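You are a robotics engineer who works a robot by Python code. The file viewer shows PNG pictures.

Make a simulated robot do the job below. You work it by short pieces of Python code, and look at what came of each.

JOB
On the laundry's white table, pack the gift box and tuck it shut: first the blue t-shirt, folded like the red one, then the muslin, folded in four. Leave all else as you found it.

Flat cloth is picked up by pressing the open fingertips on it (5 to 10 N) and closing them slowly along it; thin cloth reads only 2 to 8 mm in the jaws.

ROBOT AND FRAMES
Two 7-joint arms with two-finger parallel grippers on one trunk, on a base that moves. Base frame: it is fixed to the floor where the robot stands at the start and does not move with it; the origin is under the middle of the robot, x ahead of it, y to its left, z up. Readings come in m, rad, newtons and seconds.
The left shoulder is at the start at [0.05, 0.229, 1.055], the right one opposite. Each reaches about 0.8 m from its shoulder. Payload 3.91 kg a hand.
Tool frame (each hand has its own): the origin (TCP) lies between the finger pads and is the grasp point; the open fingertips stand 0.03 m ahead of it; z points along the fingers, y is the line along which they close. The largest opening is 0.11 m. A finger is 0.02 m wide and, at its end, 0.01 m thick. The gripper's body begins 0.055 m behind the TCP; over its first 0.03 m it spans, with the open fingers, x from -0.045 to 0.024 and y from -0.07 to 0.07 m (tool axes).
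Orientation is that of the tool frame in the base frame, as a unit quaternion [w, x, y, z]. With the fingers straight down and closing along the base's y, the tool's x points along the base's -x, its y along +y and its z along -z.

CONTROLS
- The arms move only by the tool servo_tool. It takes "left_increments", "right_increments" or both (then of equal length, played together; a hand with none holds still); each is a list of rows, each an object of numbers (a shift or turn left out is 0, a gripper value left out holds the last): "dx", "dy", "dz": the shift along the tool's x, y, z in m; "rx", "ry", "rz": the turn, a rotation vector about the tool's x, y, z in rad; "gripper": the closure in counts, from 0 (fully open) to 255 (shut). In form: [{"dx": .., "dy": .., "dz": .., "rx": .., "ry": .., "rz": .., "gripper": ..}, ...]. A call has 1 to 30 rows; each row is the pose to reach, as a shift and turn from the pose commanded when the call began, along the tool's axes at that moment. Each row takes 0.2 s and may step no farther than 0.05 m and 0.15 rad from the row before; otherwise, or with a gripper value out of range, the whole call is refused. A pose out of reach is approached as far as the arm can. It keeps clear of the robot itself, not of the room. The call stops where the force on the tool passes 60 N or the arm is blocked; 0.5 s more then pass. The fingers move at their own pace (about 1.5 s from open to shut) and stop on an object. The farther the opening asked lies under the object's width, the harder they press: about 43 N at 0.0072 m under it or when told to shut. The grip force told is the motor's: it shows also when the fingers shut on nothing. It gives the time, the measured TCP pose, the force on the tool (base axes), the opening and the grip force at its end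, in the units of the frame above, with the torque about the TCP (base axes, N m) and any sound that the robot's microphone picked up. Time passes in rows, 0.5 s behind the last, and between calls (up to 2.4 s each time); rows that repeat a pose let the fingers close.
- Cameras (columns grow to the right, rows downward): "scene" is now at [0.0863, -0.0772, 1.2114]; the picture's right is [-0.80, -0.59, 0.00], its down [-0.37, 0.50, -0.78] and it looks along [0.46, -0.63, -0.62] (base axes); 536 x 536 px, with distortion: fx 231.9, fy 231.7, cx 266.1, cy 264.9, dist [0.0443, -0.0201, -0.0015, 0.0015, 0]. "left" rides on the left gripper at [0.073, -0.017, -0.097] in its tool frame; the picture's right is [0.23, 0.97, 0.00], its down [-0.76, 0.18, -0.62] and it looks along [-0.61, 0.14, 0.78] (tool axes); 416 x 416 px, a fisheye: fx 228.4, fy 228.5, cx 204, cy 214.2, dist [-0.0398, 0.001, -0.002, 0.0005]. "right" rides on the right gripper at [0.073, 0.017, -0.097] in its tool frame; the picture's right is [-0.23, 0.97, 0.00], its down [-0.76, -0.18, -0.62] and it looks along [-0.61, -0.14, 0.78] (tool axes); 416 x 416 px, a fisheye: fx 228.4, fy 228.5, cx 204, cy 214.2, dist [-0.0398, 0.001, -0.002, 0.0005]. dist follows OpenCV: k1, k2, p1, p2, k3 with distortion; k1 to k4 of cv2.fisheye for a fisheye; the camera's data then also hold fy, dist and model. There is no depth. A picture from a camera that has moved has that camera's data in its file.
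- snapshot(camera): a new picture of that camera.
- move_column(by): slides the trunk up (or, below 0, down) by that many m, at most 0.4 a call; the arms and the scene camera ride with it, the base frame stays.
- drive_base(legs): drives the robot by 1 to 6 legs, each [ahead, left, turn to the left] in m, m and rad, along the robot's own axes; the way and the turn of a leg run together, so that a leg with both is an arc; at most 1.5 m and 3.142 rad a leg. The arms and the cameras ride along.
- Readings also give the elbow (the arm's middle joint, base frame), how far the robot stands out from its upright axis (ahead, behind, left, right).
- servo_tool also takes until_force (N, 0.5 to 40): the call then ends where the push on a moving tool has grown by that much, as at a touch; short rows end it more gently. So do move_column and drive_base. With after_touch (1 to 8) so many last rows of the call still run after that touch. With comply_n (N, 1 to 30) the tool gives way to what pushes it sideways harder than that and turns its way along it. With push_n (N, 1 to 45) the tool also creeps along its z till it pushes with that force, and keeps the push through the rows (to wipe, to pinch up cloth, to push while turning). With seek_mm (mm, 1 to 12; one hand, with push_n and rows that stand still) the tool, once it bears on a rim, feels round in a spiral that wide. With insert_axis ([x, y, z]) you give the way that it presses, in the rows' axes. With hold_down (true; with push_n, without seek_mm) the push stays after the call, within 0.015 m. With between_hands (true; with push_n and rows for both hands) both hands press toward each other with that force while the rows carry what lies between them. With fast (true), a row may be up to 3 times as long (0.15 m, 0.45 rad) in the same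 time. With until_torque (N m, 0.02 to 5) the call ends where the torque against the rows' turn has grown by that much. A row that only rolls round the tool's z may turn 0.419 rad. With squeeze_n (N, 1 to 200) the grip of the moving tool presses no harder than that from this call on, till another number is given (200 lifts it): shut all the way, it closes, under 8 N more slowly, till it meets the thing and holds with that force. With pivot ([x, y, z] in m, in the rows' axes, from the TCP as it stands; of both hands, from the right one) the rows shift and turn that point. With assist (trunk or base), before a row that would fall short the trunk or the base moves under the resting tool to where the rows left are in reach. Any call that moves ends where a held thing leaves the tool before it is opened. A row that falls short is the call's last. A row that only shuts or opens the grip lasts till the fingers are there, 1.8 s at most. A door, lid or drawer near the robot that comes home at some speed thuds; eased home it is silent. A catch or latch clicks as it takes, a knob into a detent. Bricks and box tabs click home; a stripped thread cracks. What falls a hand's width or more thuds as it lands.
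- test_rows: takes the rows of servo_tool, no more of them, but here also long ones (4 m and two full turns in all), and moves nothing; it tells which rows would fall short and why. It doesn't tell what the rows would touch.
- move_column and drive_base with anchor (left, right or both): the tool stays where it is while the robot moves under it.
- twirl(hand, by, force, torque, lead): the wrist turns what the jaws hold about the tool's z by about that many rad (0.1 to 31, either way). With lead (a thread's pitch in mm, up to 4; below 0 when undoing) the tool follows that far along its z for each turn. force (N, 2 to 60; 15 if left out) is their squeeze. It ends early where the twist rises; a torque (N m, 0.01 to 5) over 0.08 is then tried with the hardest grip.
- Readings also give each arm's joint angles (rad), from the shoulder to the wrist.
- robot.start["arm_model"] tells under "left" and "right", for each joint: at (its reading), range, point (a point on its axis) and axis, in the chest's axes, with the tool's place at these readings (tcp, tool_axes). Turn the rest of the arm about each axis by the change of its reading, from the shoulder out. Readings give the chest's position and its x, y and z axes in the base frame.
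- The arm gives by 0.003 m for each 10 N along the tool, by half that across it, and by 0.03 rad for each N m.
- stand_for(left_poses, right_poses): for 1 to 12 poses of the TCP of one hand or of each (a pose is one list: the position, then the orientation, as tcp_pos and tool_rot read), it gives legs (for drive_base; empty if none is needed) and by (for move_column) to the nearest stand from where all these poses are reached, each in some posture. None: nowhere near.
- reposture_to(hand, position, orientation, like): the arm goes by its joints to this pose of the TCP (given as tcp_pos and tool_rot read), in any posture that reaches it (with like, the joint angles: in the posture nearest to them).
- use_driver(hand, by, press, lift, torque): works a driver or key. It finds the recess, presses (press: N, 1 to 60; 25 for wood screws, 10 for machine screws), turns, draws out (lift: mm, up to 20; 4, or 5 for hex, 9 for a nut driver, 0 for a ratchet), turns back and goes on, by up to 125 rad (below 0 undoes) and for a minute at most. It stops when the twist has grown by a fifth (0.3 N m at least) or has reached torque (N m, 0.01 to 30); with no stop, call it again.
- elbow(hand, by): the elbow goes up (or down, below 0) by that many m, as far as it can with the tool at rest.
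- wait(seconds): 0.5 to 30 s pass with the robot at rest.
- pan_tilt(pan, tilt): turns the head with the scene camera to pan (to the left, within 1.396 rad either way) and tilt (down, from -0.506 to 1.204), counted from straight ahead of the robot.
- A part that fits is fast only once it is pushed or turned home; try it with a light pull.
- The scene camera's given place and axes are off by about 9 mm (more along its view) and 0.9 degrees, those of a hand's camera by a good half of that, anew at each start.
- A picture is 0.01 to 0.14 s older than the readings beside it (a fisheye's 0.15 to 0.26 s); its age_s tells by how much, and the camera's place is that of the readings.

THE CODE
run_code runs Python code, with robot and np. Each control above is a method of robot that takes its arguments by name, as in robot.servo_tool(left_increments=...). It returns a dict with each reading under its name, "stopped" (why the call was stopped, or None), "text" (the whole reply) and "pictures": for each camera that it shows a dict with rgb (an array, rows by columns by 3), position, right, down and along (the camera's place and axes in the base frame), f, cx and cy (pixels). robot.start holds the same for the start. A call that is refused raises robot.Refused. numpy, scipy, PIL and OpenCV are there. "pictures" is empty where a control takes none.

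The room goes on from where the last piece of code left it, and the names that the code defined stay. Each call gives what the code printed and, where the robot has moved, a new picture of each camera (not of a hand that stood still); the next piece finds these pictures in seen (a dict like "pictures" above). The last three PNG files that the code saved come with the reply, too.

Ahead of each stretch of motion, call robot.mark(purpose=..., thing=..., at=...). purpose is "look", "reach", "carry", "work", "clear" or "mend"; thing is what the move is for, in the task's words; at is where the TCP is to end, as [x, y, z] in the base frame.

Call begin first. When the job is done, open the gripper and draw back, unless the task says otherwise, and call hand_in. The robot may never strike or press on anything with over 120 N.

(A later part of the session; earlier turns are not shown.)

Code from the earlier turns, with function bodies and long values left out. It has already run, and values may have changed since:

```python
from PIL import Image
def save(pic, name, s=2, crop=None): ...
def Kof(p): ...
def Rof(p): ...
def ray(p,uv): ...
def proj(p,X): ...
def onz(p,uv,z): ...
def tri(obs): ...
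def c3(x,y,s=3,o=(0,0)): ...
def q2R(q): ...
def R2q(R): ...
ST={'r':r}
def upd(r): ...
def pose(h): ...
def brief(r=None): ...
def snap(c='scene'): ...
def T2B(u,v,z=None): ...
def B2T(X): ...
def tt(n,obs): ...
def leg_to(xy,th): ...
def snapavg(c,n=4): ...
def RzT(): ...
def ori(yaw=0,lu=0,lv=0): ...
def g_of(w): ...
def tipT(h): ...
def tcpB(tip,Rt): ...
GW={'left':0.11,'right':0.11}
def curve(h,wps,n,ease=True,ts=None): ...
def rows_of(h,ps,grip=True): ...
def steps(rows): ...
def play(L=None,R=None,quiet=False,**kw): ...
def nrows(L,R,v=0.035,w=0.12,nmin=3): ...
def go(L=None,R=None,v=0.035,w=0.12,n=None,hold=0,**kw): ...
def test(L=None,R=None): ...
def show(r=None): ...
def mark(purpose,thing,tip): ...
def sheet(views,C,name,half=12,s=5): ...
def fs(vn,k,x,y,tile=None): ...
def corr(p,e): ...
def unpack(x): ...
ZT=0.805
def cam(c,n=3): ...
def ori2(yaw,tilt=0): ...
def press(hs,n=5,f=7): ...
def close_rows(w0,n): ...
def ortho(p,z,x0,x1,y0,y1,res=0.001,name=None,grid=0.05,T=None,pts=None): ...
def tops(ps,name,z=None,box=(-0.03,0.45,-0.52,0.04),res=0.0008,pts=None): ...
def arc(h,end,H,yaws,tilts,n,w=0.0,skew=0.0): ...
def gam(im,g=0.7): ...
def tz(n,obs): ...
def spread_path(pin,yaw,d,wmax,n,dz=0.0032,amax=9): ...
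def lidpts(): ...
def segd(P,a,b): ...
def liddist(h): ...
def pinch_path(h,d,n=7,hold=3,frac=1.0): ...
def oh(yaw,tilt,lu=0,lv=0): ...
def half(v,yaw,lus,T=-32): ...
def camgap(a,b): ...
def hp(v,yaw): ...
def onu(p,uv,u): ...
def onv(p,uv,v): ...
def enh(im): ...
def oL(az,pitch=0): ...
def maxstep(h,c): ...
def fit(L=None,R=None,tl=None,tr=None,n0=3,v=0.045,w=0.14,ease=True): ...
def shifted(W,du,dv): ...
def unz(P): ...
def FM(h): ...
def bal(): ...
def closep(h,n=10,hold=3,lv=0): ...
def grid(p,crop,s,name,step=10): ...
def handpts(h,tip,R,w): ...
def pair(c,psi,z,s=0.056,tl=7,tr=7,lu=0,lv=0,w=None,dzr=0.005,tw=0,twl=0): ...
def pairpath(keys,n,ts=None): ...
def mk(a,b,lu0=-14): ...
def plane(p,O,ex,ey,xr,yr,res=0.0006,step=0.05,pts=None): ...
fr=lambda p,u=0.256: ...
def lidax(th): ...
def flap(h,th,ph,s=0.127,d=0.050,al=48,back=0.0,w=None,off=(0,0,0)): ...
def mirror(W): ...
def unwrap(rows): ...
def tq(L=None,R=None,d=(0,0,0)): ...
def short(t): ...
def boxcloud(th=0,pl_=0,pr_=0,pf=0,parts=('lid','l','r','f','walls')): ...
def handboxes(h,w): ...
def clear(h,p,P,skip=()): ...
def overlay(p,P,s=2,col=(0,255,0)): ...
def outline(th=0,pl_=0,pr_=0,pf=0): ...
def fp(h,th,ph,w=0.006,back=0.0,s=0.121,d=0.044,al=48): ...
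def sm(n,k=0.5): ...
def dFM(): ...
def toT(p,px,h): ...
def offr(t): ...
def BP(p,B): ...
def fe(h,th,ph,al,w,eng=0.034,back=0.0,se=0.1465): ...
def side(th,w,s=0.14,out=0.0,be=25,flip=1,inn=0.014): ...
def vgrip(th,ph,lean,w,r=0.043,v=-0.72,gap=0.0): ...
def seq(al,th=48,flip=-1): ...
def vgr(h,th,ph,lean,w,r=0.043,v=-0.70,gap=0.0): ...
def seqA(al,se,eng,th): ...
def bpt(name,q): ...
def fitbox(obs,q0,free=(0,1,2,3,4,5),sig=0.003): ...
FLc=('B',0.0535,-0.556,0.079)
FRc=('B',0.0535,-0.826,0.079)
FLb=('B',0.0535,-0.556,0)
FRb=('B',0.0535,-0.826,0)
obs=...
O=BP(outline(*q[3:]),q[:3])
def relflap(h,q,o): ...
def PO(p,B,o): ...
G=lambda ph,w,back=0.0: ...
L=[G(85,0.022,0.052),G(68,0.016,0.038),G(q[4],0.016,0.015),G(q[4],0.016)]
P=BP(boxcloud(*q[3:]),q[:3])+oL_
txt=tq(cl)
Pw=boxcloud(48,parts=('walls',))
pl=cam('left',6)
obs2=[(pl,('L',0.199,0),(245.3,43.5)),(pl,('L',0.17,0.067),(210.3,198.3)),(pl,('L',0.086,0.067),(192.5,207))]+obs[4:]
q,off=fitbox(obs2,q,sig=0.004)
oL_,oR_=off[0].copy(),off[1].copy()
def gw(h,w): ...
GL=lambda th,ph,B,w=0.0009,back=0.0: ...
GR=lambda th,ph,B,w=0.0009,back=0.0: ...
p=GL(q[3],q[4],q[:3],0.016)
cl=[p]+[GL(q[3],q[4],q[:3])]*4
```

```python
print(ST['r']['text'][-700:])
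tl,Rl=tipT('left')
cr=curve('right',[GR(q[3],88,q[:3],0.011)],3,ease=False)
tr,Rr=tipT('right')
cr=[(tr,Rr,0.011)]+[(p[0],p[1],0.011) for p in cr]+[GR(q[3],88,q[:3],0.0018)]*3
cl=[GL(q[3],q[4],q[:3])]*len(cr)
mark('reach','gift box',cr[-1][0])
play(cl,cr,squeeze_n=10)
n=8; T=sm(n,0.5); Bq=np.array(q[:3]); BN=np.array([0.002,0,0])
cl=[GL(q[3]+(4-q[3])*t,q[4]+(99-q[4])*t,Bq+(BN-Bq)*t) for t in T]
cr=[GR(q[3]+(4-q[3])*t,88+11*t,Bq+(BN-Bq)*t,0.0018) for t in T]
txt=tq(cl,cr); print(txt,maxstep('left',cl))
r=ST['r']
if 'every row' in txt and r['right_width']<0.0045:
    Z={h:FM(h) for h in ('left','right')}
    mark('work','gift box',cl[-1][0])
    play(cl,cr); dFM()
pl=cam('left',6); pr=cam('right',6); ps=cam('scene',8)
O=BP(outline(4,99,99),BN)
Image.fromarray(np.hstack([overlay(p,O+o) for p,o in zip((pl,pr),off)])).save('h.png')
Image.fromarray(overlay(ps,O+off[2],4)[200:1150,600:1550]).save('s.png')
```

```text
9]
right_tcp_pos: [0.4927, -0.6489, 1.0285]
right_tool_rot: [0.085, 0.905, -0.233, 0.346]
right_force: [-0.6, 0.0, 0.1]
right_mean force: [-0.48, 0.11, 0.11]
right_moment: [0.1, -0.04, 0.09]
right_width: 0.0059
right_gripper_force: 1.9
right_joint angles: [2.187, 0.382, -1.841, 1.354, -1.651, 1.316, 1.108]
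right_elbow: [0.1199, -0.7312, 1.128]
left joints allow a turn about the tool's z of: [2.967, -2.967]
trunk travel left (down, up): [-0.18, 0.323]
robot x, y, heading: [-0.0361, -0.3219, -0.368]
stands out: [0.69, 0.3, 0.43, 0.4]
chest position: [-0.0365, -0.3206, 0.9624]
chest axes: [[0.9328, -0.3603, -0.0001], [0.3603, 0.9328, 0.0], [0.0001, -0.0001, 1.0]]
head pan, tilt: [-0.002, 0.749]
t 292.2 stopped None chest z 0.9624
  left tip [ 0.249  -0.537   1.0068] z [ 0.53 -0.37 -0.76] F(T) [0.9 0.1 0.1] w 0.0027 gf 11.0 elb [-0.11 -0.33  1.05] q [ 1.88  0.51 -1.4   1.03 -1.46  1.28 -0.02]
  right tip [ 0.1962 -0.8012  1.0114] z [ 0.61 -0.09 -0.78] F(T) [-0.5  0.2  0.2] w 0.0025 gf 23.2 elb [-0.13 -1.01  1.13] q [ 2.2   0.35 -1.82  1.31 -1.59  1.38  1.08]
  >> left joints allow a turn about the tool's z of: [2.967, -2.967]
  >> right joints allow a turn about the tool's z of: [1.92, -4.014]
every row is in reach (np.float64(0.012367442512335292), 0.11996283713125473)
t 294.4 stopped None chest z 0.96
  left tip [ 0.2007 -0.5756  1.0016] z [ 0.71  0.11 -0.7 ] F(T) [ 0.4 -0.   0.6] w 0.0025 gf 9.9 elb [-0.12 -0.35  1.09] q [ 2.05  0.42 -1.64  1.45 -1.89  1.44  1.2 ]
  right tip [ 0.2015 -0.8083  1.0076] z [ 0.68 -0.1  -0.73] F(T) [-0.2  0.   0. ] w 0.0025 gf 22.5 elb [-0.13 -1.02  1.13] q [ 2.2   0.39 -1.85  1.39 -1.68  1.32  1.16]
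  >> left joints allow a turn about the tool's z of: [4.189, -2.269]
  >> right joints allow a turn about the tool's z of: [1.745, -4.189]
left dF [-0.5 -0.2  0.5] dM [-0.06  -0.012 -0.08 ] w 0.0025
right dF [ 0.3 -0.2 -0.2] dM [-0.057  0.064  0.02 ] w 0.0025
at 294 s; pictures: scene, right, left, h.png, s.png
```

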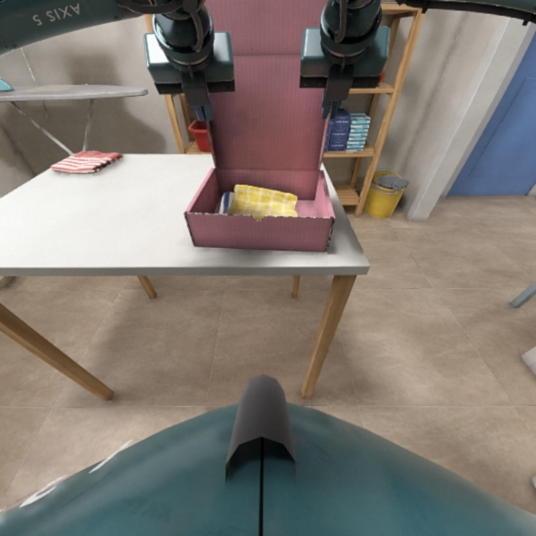

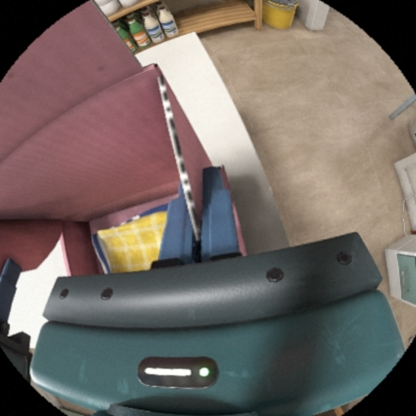

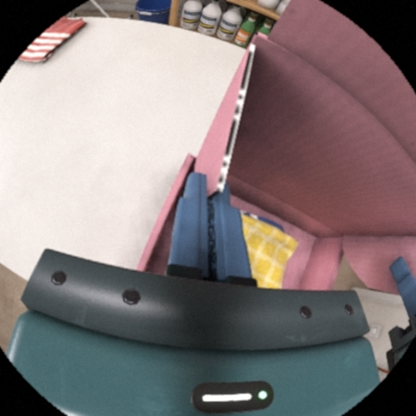

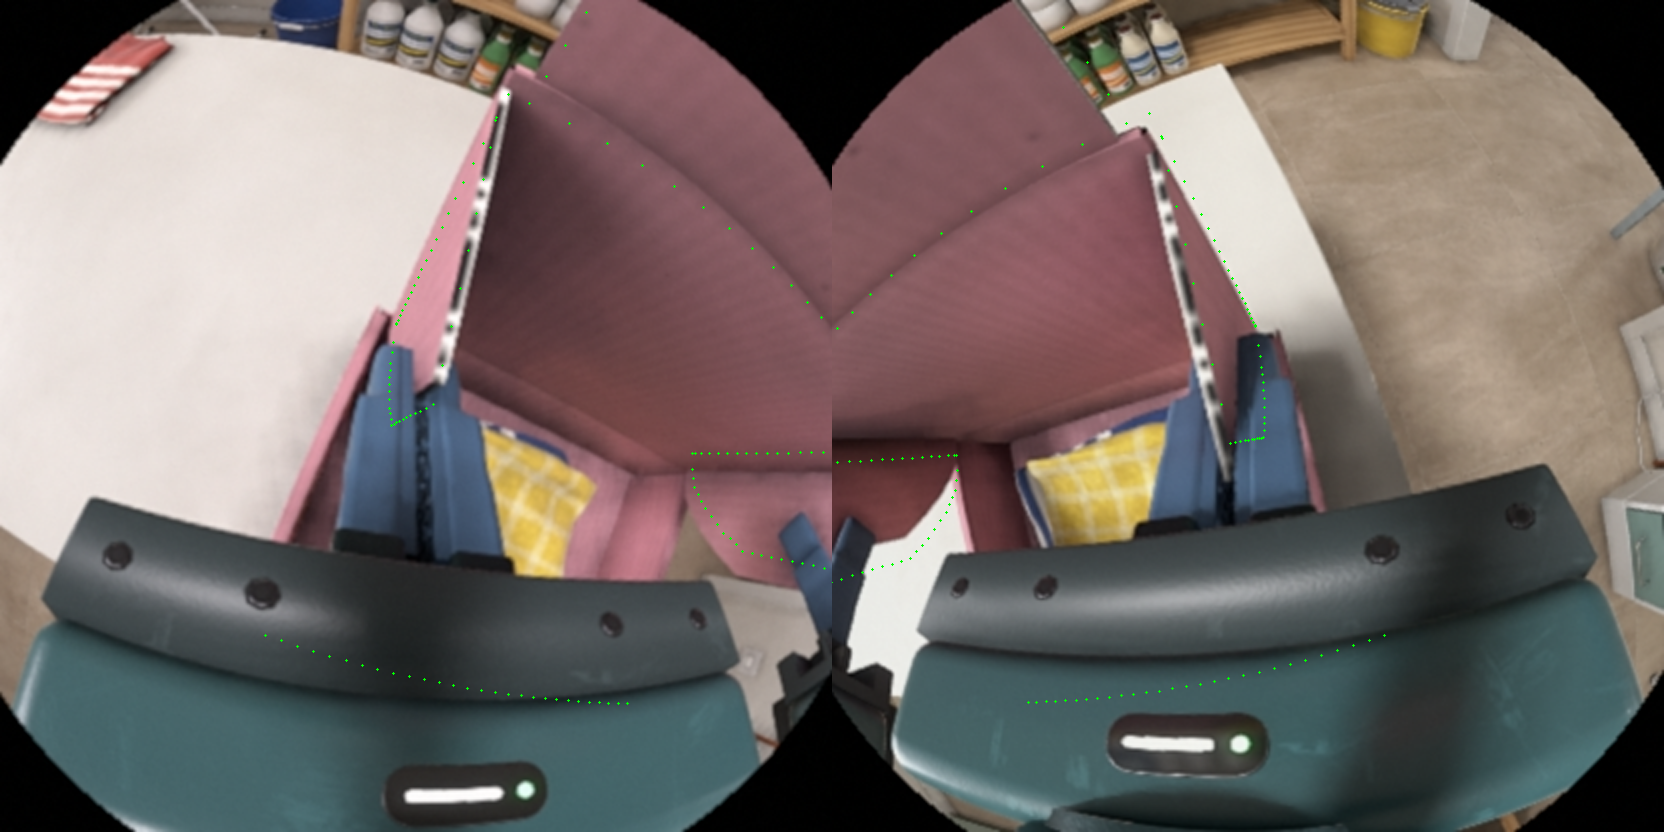

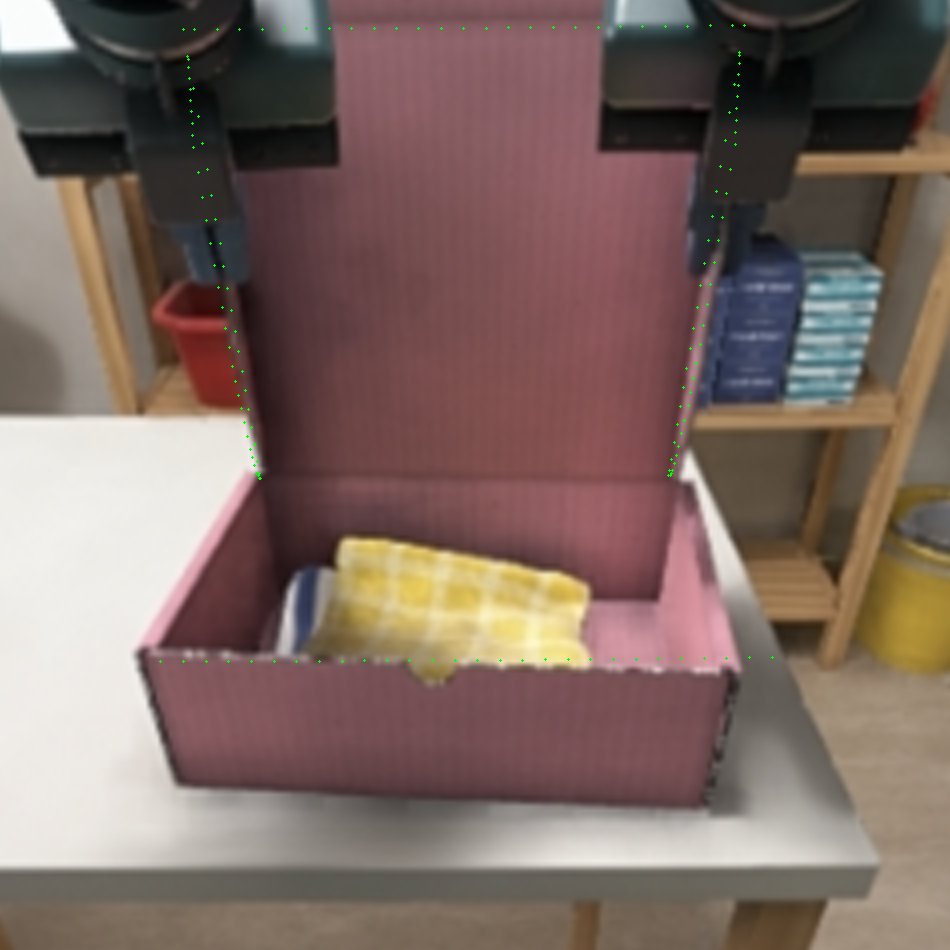

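```python
obs=[(pl,('L',0.199,0),(257.7,33.5)),(pl,('L',0.17,0.067),(219.7,191)),(pl,('R',0.001,0),(342.7,234.7)),
     (pr,('R',0.199,0),(155,64)),(pr,('R',0.17,0.067),(197.7,239.5)),(pr,('L',0.001,0),(62.7,220.7)),
     (ps,FLc,(185.1,212.6)),(ps,FRc,(334.1,217.6)),(ps,FLb,(193.9,245.4)),(ps,FRb,(327.1,250.9)),(ps,('L',0.001,0),(214.1,167.6)),(ps,('R',0.001,0),(317.6,169.6))]
q,off=fitbox(obs,[0,0,-3,3,101,96,0],sig=0.004)
print(relflap('left',q,off[0]),relflap('right',q,off[1]))
O=BP(outline(*q[3:]),q[:3])
Image.fromarray(np.hstack([overlay(pl,O+off[0],5)[100:1300,800:1500],overlay(pr,O+off[1],5)[100:1300,600:1300]])).save('h.png')
```

```text
q [ -0.0012   0.0002  -4.1368   3.471  103.0749  95.5514   0.    ] 
off [[-0.0015  0.0006  0.0024]
 [-0.0021 -0.0004  0.0056]
 [ 0.0036 -0.0002  0.0003]] 
res [-1.   0.9  0.1 -0.6  3.6  0.9  0.8  0.7 -0.1 -0.8 -3.3  1.1 -0.9 -0.5
  0.6 -0.5 -0.1  0.7 -0.5  0.5  1.1  0.   0.   0.3]
{'s': np.float64(0.1177), 'd': np.float64(0.0548), 'n': np.float64(0.0002), 'al': np.float64(47.5), 'out': np.float64(0.7)} {'s': np.float64(0.1193), 'd': np.float64(0.0351), 'n': np.float64(0.0008), 'al': np.float64(50.2), 'out': np.float64(0.6)}
at 294 s; pictures: h.png
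```

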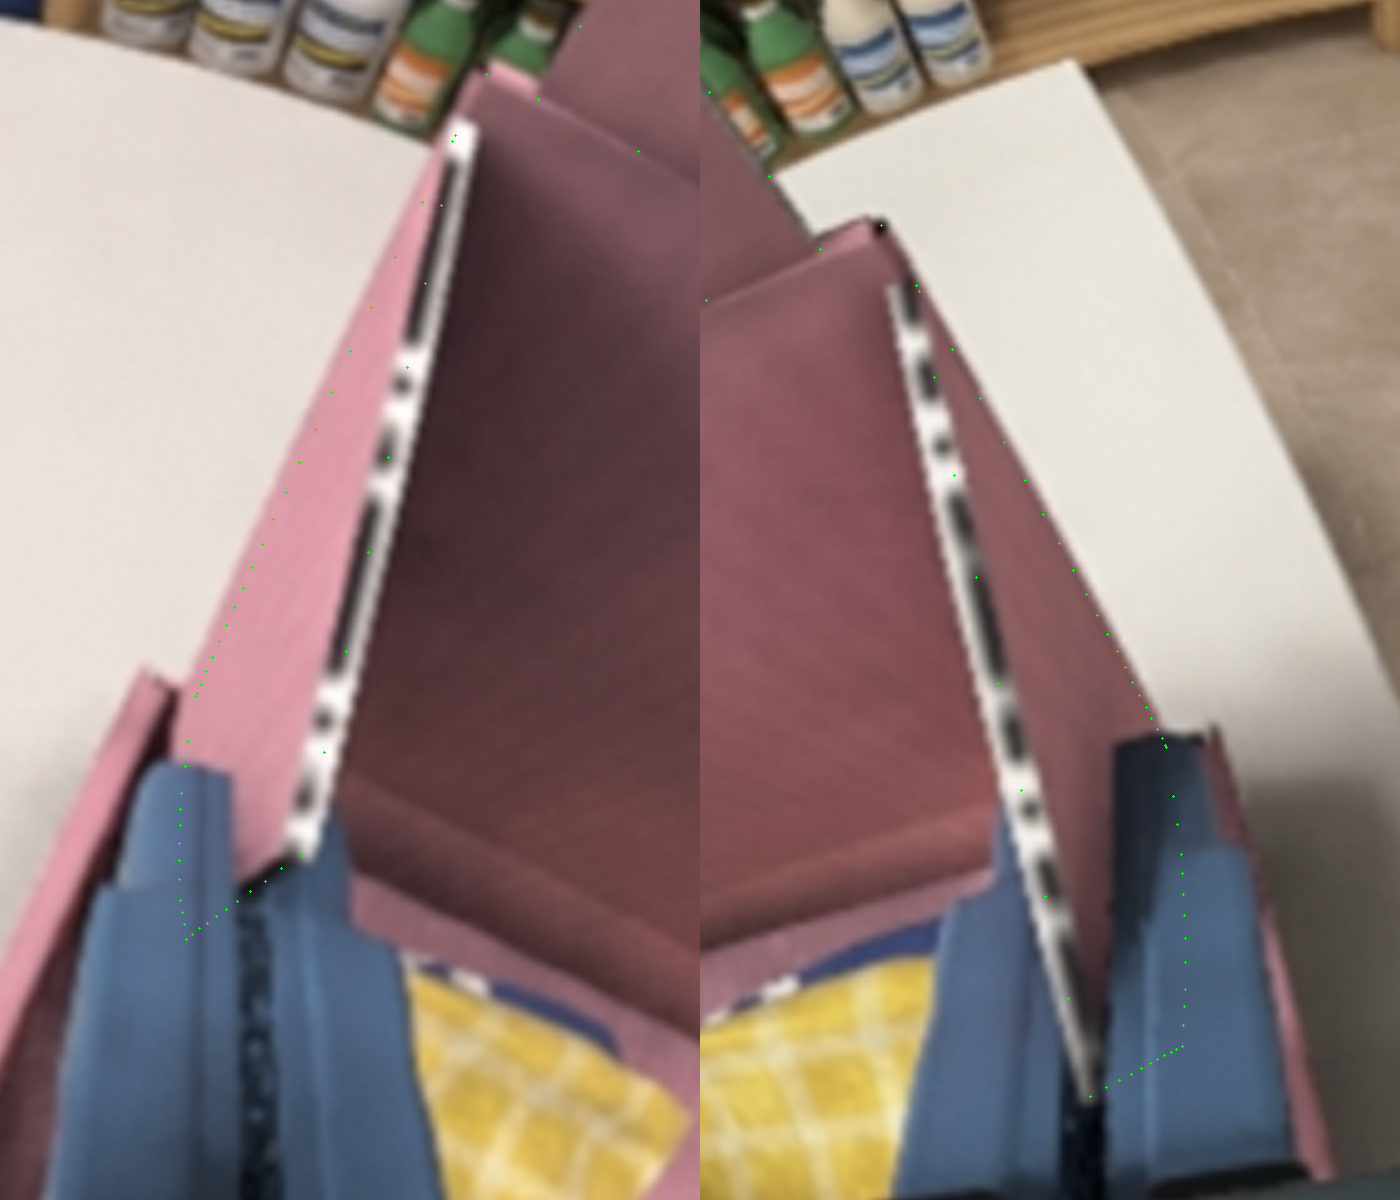

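```python
oL_,oR_=off[0].copy(),off[1].copy(); Bq=np.array(q[:3]); BN=np.array([0.0,0,0])
GL=lambda th,ph,B,w=0.0009,back=0.0: PO(flap('left',th,ph,0.1177,0.0548,47.5,back,w),B,oL_)
GR=lambda th,ph,B,w=0.0018,back=0.0: PO(flap('right',th,ph,0.1193,0.0351,50.2,back,w),B,oR_)
print((GL(q[3],q[4]+0.5,Bq)[0]-tipT('left')[0]).round(4),(GR(q[3],q[5]+0.5,Bq)[0]-tipT('right')[0]).round(4))
TH=47; n=13; T=sm(n,0.5); cl=[]; cr=[]
for t in T:
    th=q[3]+(TH-q[3])*t; B=Bq+(BN-Bq)*min(1,t*2.2)
    cl.append(GL(th,np.interp(t,[0,0.4,0.7,1],[q[4]+0.5,99,98,93]),B)); cr.append(GR(th,np.interp(t,[0,0.4,0.7,1],[q[5]+0.5,99,98,93]),B))
Pw=boxcloud(TH,parts=('walls',))
print(min(clear('left',p,Pw+oL_) for p in cl[5:]),min(clear('right',p,Pw+oR_) for p in cr[5:]))
txt=tq(cl,cr); print(txt,maxstep('left',cl))
if 'every row' in txt:
    Z={h:FM(h) for h in ('left','right')}
    mark('work','gift box',cl[-1][0])
    play(cl,cr,squeeze_n=22); dFM()
    pl=cam('left',6); pr=cam('right',6); ps=cam('scene',8)
    O=BP(outline(TH,93,93),BN)
    Image.fromarray(np.hstack([overlay(p,O+o) for p,o in zip((pl,pr),off)])).save('h.png')
    Image.fromarray(overlay(ps,O+off[2],4)[200:1150,600:1550]).save('s.png')
```

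```text
[ 0.     -0.0003  0.    ] [ 0.0002  0.0011 -0.    ]
(0.0037, 'body') (0.016, 'body')
every row is in reach (np.float64(0.012835463522849476), 0.07518660533410507)
t 297.6 stopped None chest z 0.9607
  left tip [ 0.13   -0.5704  0.9266] z [ 1.    0.03 -0.01] F(T) [-1.9  0.2  0.7] w 0.0021 gf 20.5 elb [-0.14 -0.38  1.15] q [ 2.32  0.29 -2.49  2.21 -2.86  1.47  2.48]
  right tip [ 0.1424 -0.8125  0.9463] z [ 1.   -0.04 -0.05] F(T) [ 0.7 -0.2  2.8] w 0.0027 gf 22.4 elb [-0.14 -1.05  1.12] q [ 2.22  0.47 -2.3   2.17 -2.86  1.42  2.21]
  >> left joints allow a turn about the tool's z of: [5.585, -0.524]
  >> right joints allow a turn about the tool's z of: [0.698, -5.411]
left dF [-2.4  0.3  0.1] dM [ 0.003 -0.063 -0.02 ] w 0.0021
right dF [ 0.9 -0.2  2.8] dM [-0.184  0.004 -0.26 ] w 0.0027
at 298 s; pictures: scene, right, left, h.png, s.png
```

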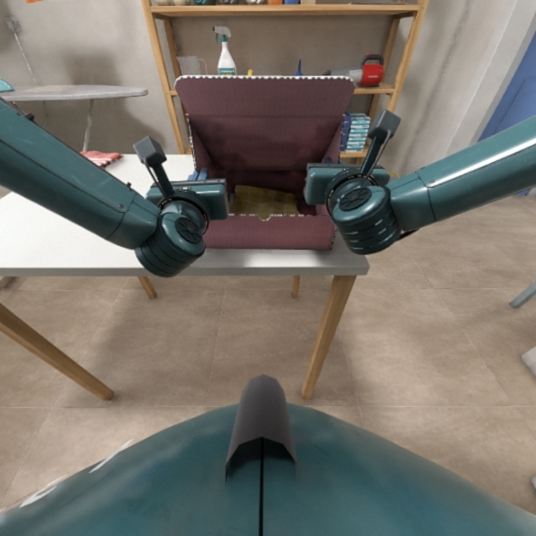

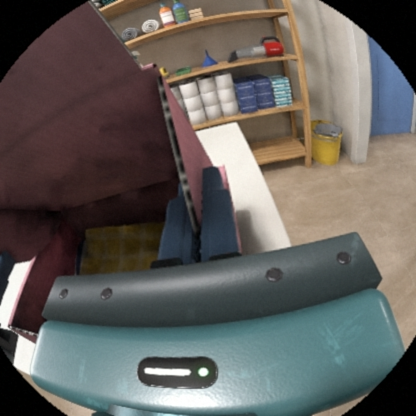

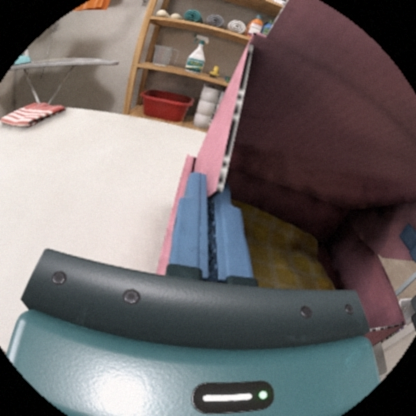

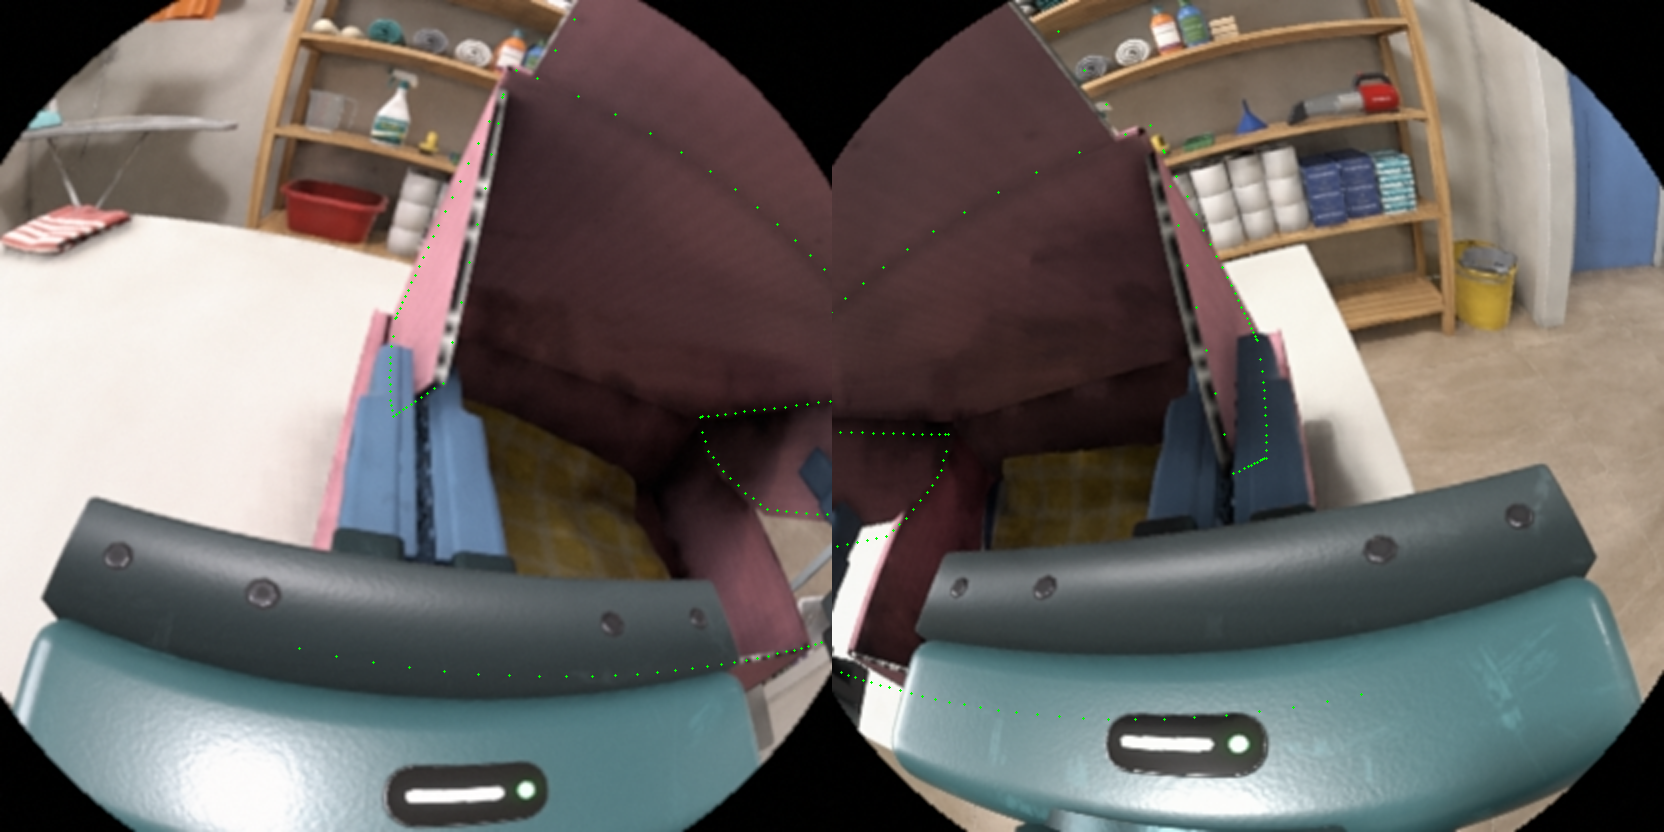

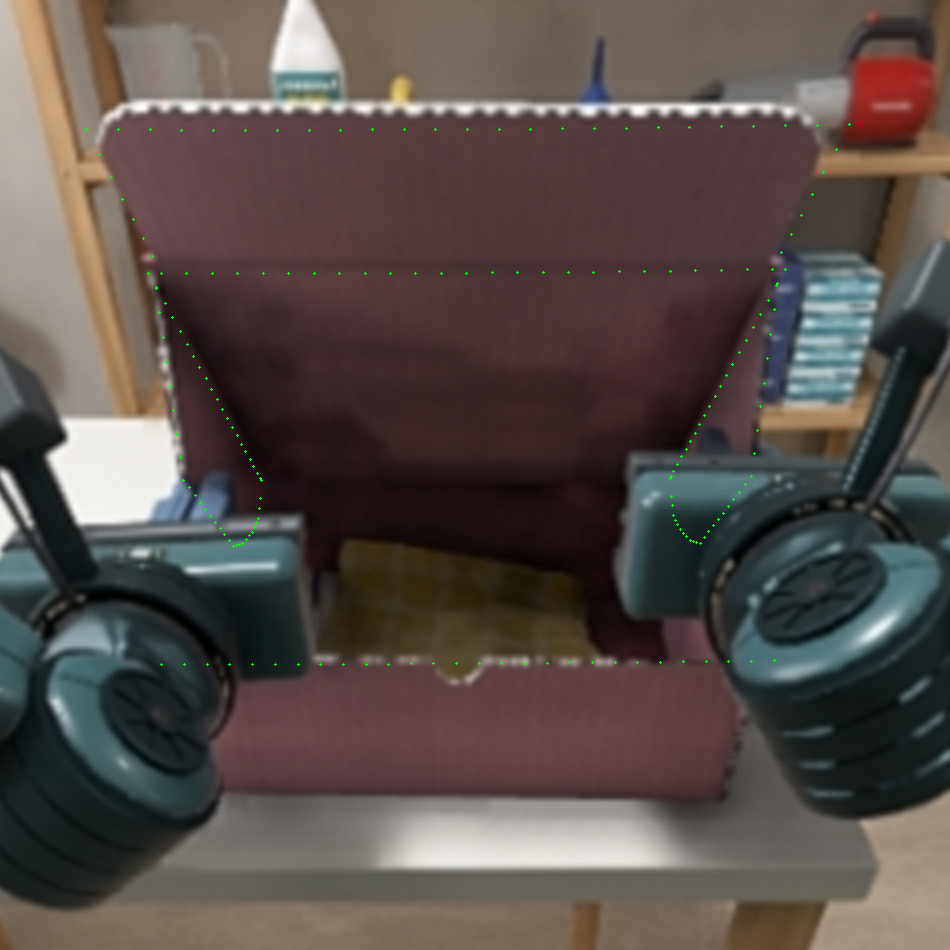

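```python
pl=cam('left',14); pr=cam('right',14); ps=cam('scene',14)
def br(im,g=0.5): return (255*(im/255.)**g).astype(np.uint8)
Image.fromarray(np.hstack([br(grid(pl,(300,180,416,340),6,None),0.55),br(grid(pr,(0,190,116,350),6,None),0.55)])).save('h.png')
Image.fromarray(np.hstack([grid(pl,(150,130,230,290),6,None),grid(pr,(180,130,260,290),6,None)])).save('h2.png')
Image.fromarray(br(grid(ps,(170,100,360,260),6,None),0.55)).save('s.png')
```

```text
at 298 s; pictures: h.png, h2.png, s.png
```

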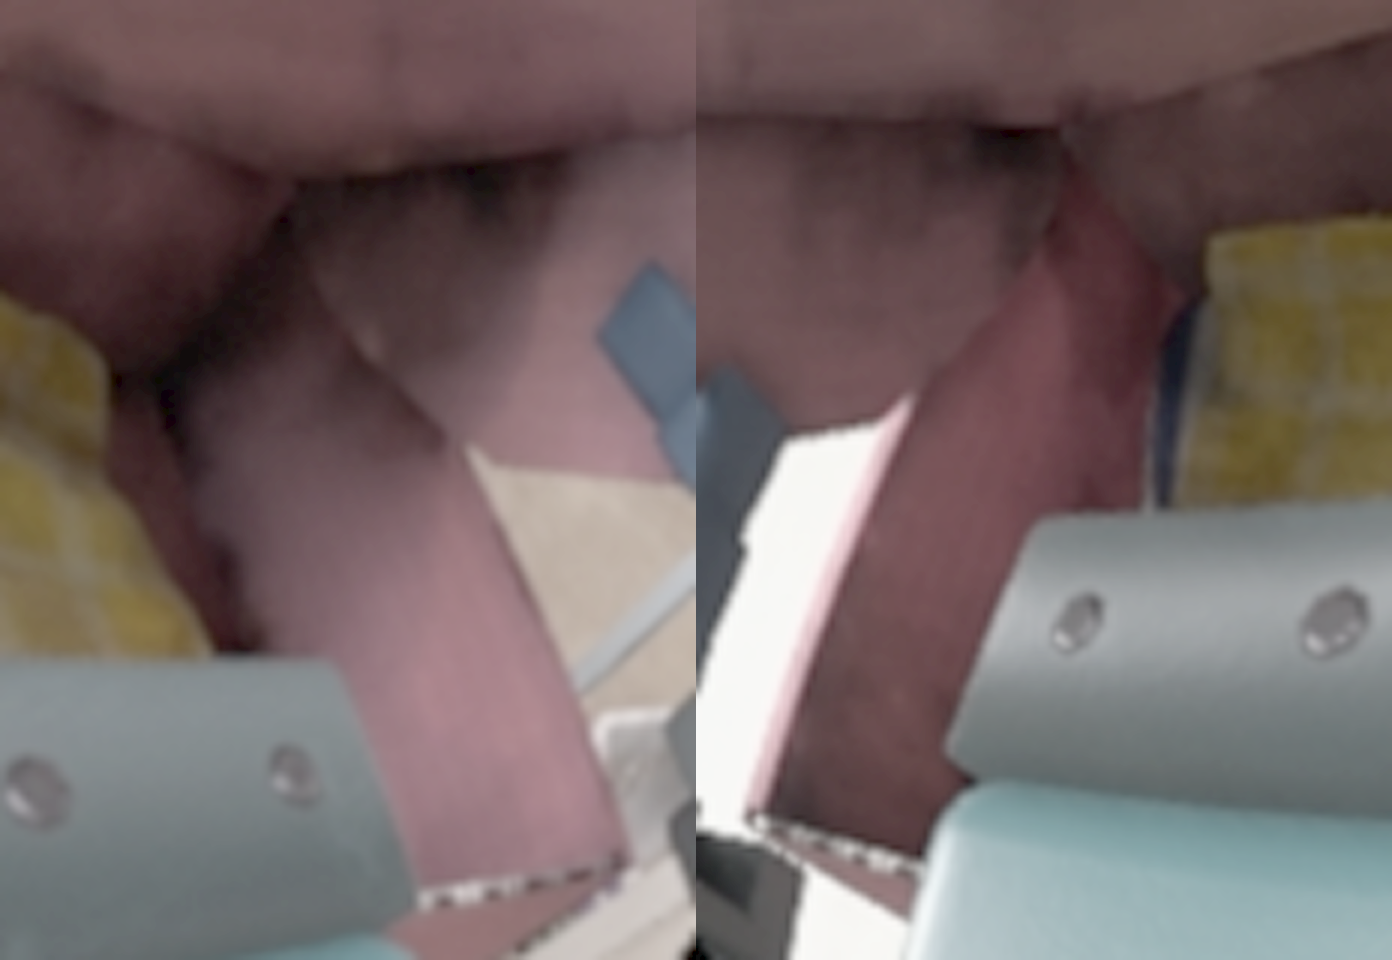

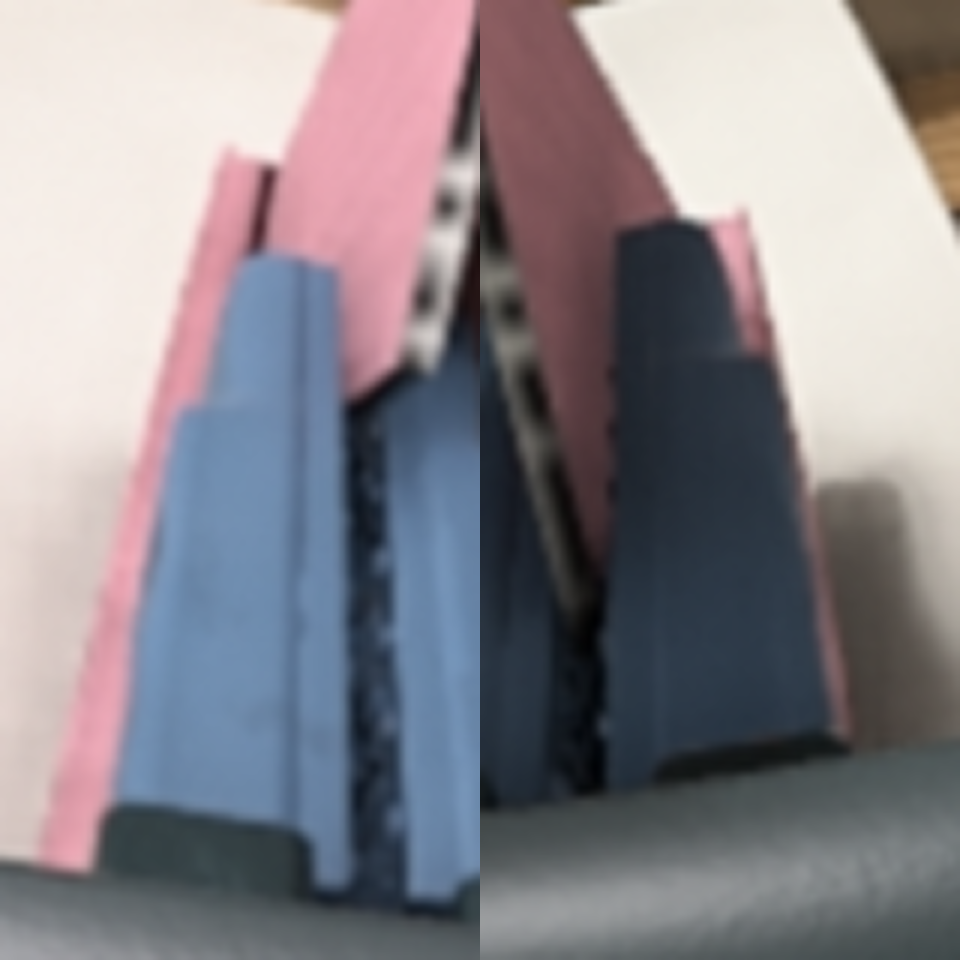

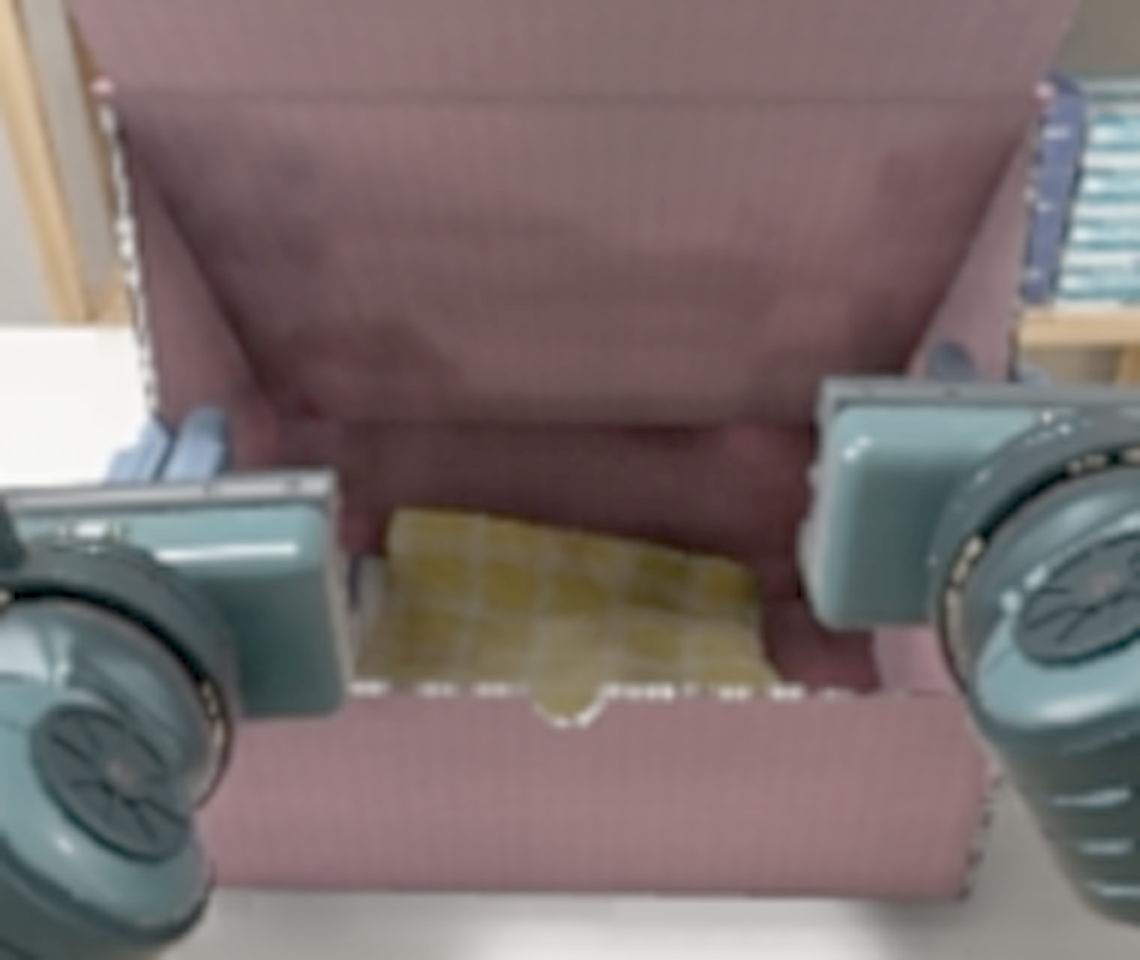

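```python
for th in (49,51,53,55):
    print(th,short(tq([GL(th,93,BN)],[GR(th,94,BN)])),clear('left',GL(th,93,BN),Pw+oL_),clear('right',GR(th,94,BN),Pw+oR_))
obs=[(pl,('L',0.199,0),(253,33.5)),(pl,('L',0.17,0.067),(219.7,191)),(pl,('R',0.001,0),(348,210)),(pl,('B',0.0535,-0.814,0.079),(404,323)),
     (pr,('R',0.199,0),(155,64.5)),(pr,('R',0.17,0.067),(196.7,232)),(pr,('L',0.001,0),(60.5,211)),(pr,('B',0.0535,-0.556,0.079),(8,326)),
     (ps,('L',0.199,0),(186.8,114)),(ps,('R',0.199,0),(343.8,114.7)),(ps,FRb,(330.5,248.7)),(ps,('B',0.0535,-0.691,0.079),(264.3,214.5)),(ps,('F',-0.69,0.071),(264.5,76.3))]
q,off=fitbox(obs,[0,0,0,46,93,93,0],free=(0,1,2,3,4,5),sig=0.004)
print(relflap('left',q,off[0]),relflap('right',q,off[1]))
```

```text
49 every row is in reach (0.0037, 'body') (0.0086, 'body')
51 left : row 1 (row 1: joint 3, 5 at its end ; short by 0.004 m and 0.017 rad; another posture of the arm reaches the last pose) (0.0034, 'body') (0.0016, 'body')
53 left : row 1 (row 1: joint 3, 5 at its end ; short by 0.009 m and 0.052 rad; another posture of the arm reaches the last pose) (0.0026, 'body') (0.0, 'body')
55 left : row 1 (row 1: joint 3, 5 at its end ; short by 0.015 m and 0.105 rad; another posture of the arm reaches the last pose) | right : row 1 (row 1: joint 3, 5 at its end ; short by 0.006 m and 0.035 rad; another posture of the arm reaches the last pose) (0.0017, 'body') (0.0, 'body')
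q [ 0.0024 -0.0011 -1.2633 46.9292 95.0035 92.2243  0.    ] 
off [[-0.0048  0.0007  0.0014]
 [ 0.0028 -0.0003  0.0047]
 [ 0.002  -0.0003  0.0036]] 
res [-1.   1.6  0.2 -1.2  3.   0.   0.9  1.4  0.5  0.7 -0.2 -1.4 -0.3  2.
 -1.5  1.9 -1.4  0.5  1.7 -0.3  1.5 -0.9  0.4 -1.4 -1.4  1.7]
{'s': np.float64(0.1193), 'd': np.float64(0.0567), 'n': np.float64(-0.0003), 'al': np.float64(47.4), 'out': np.float64(-0.5)} {'s': np.float64(0.123), 'd': np.float64(0.0376), 'n': np.float64(0.001), 'al': np.float64(49.6), 'out': np.float64(0.6)}
at 298 s; pictures: scene
```

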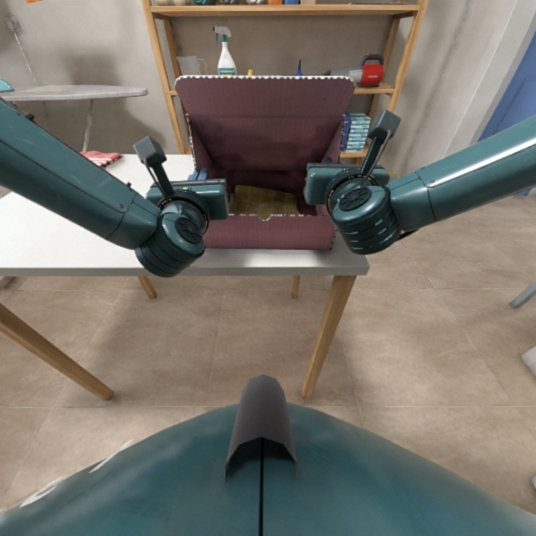

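```python
TH=49
cl=[GL(48,93,BN),GL(TH,93,BN)]; cr=[GR(48,94,BN),GR(TH,94,BN)]
cl+=[cl[-1]]*3; cr+=[GR(TH,94,BN,0.008),GR(TH,93,BN,0.018),GR(TH,92,BN,0.018)]
mark('work','gift box',cl[-1][0])
play(cl,cr); dFM()
pl=cam('left',8); pr=cam('right',8); ps=cam('scene',8)
Image.fromarray(np.hstack([br(grid(pl,(300,180,416,340),6,None),0.55),grid(pr,(130,50,270,290),4,None)])).save('h.png')
```

```text
t 299.2 stopped None chest z 0.9612
  left tip [ 0.1296 -0.5702  0.9236] z [1.   0.04 0.02] F(T) [-0.7  0.4  1.1] w 0.0021 gf 19.9 elb [-0.14 -0.41  1.16] q [ 2.34  0.21 -2.55  2.2  -2.86  1.49  2.58]
  right tip [ 0.1402 -0.8137  0.9419] z [ 1.   -0.02 -0.02] F(T) [-0.3  0.1  0.2] w 0.0182 gf 0.1 elb [-0.15 -1.01  1.16] q [ 2.35  0.35 -2.48  2.19 -2.87  1.38  2.42]
  >> left joints allow a turn about the tool's z of: [5.585, -0.349]
  >> right joints allow a turn about the tool's z of: [0.524, -5.411]
left dF [-1.1  0.4  0.5] dM [ 0.027  0.236 -0.03 ] w 0.0021
right dF [-0.   0.1  0.2] dM [-0.048  0.014 -0.14 ] w 0.0182
at 299 s; pictures: scene, right, left, h.png
```

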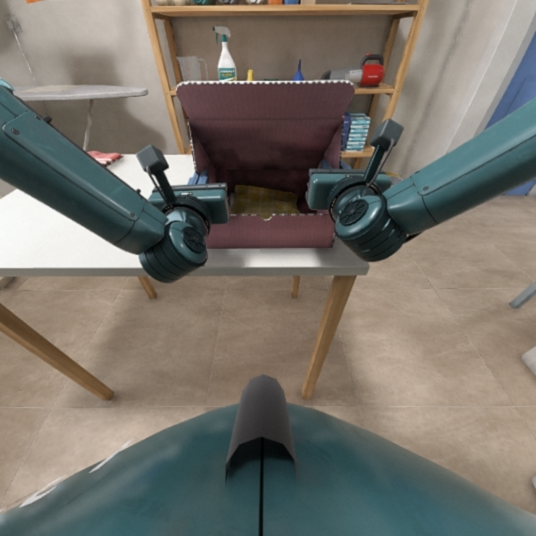

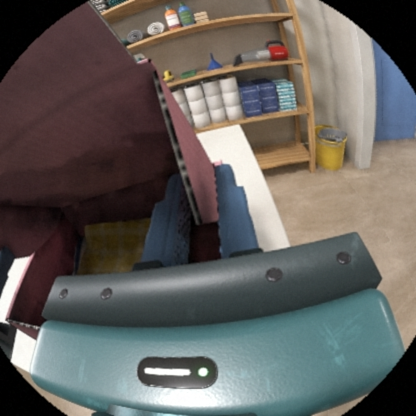

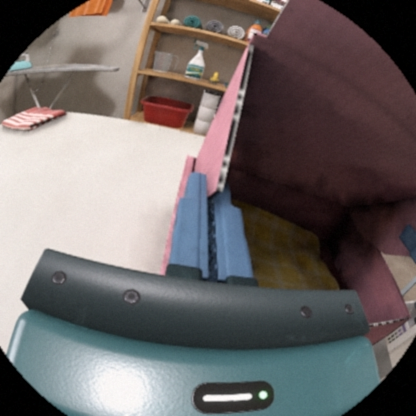

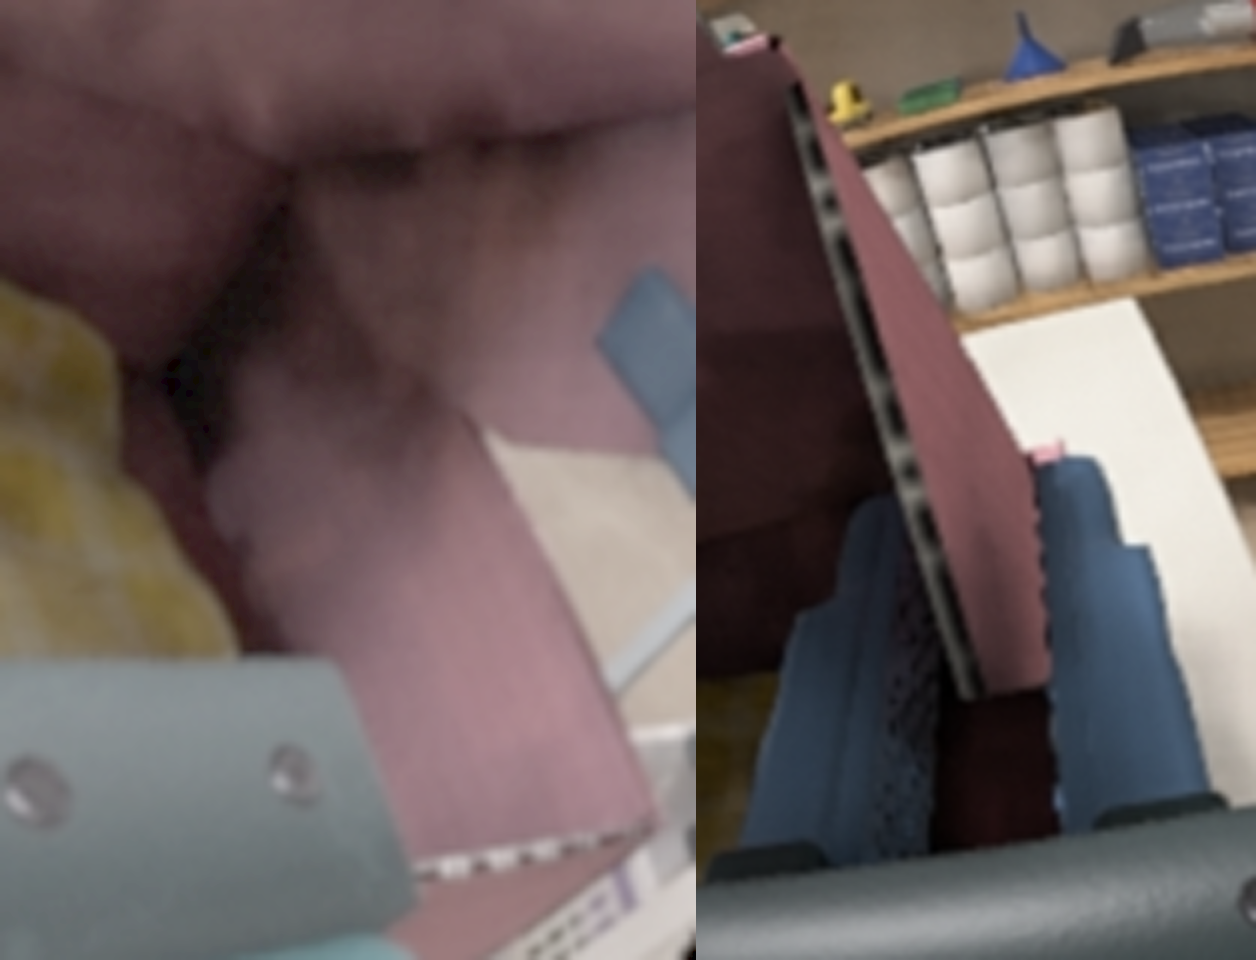

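```python
VV=-0.675
def VG(th,ph,lean,w=0.048,gap=0.0,r=0.043,B=(0,0,0),o=None): return PO(vgr('right',th,ph,lean,w,r,VV,gap),B,np.array([0,0,0.004]) if o is None else o)
R=[GR(TH,92,BN,0.018,0.052),(np.array([0.06,-0.865,ZT+0.175]),oh(-174,-62),0.025),(np.array([0.055,-0.865,ZT+0.265]),oh(-138,-32),0.035),(np.array([0.088,-0.77,ZT+0.29]),oh(-102,-8,-5),0.048),VG(TH,0,-5,gap=0.014)]
_,cr=fit(None,R,v=0.04,w=0.145)
P=boxcloud(TH,93,91,0)+[0,0,0.004]
print([clear('right',p,P)[0] for p in cr]); txt=tq(None,cr[:30]); print(txt)
fold=[VG(TH,ph,le) for ph,le in ((0,-5),(30,-12),(60,-22),(80,-25),(100,-24),(114,-20))]
print(tq(None,R+fold+[VG(60,114,-31),VG(73,114,-44)]))
```

```text
rows 23
[0.0081, 0.0082, 0.0087, 0.011, 0.0203, 0.0353, 0.0449, 0.0514, 0.0458, 0.0376, 0.032, 0.0295, 0.032, 0.0311, 0.0259, 0.0229, 0.0213, 0.0234, 0.0245, 0.0221, 0.0188, 0.0168, 0.0145]
right hand would fall short: row 23 (row 23: joint 6 at its end (1 is at the shoulder); short by 0.019 m and 0.035 rad; the last pose is in reach with the trunk moved by 0.15 m; with assist the robot looks for a place from which the rows are in reach)
right hand would fall short: row 5 (row 5: joint 6 at its end (1 is at the shoulder); short by 0.015 m and 0.035 rad; another posture of the arm reaches the last pose; with assist the robot looks for a place from which the rows are in reach)
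at 299 s; pictures: scene
```

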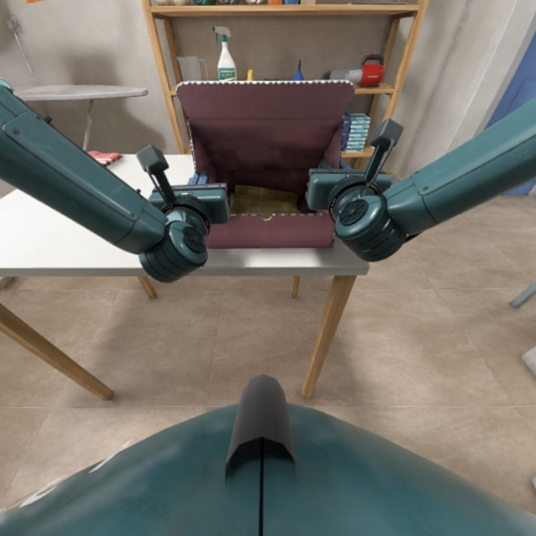

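```python
R=R[:3]+[(np.array([0.088,-0.77,ZT+0.288]),oh(-102,-10,-12),0.048),VG(TH,0,-13,gap=0.014)]
_,cr=fit(None,R,v=0.04,w=0.145)
print(min(clear('right',p,P)[0] for p in cr[5:])); txt=tq(None,cr[:30]); print(txt)
if 'every row' in txt:
    mark('reach','gift box',cr[-1][0])
    play(None,cr)
    pl=cam('left',8); pr=cam('right',8); ps=cam('scene',8)
    O=BP(outline(TH,93,91),BN)
    Image.fromarray(np.hstack([overlay(p,O+o) for p,o in zip((pl,pr),(oL_,np.array([0,0,0.004])))])).save('h.png')
    Image.fromarray(overlay(ps,O+off[2],4)[0:1150,500:1650]).save('s.png')
```

```text
rows 22
0.0147
every row is in reach
t 304.2 stopped None chest z 0.9603
  left tip [ 0.1296 -0.5703  0.9233] z [1.   0.04 0.02] F(T) [-0.4  0.5  0.9] w 0.0021 gf 20.1 elb [-0.14 -0.41  1.16] q [ 2.34  0.2  -2.55  2.2  -2.85  1.49  2.57]
  right tip [ 0.1112 -0.6749  1.0699] z [ 0.22 -0.   -0.98] F(T) [-0.   0.3  0.3] w 0.0483 gf 0.0 elb [-0.14 -0.85  1.15] q [ 2.28 -0.15 -1.81  0.56 -1.05  1.82 -0.85]
  >> right joints allow a turn about the tool's z of: [4.014, -2.094]
at 304 s; pictures: scene, right, left, h.png, s.png
```

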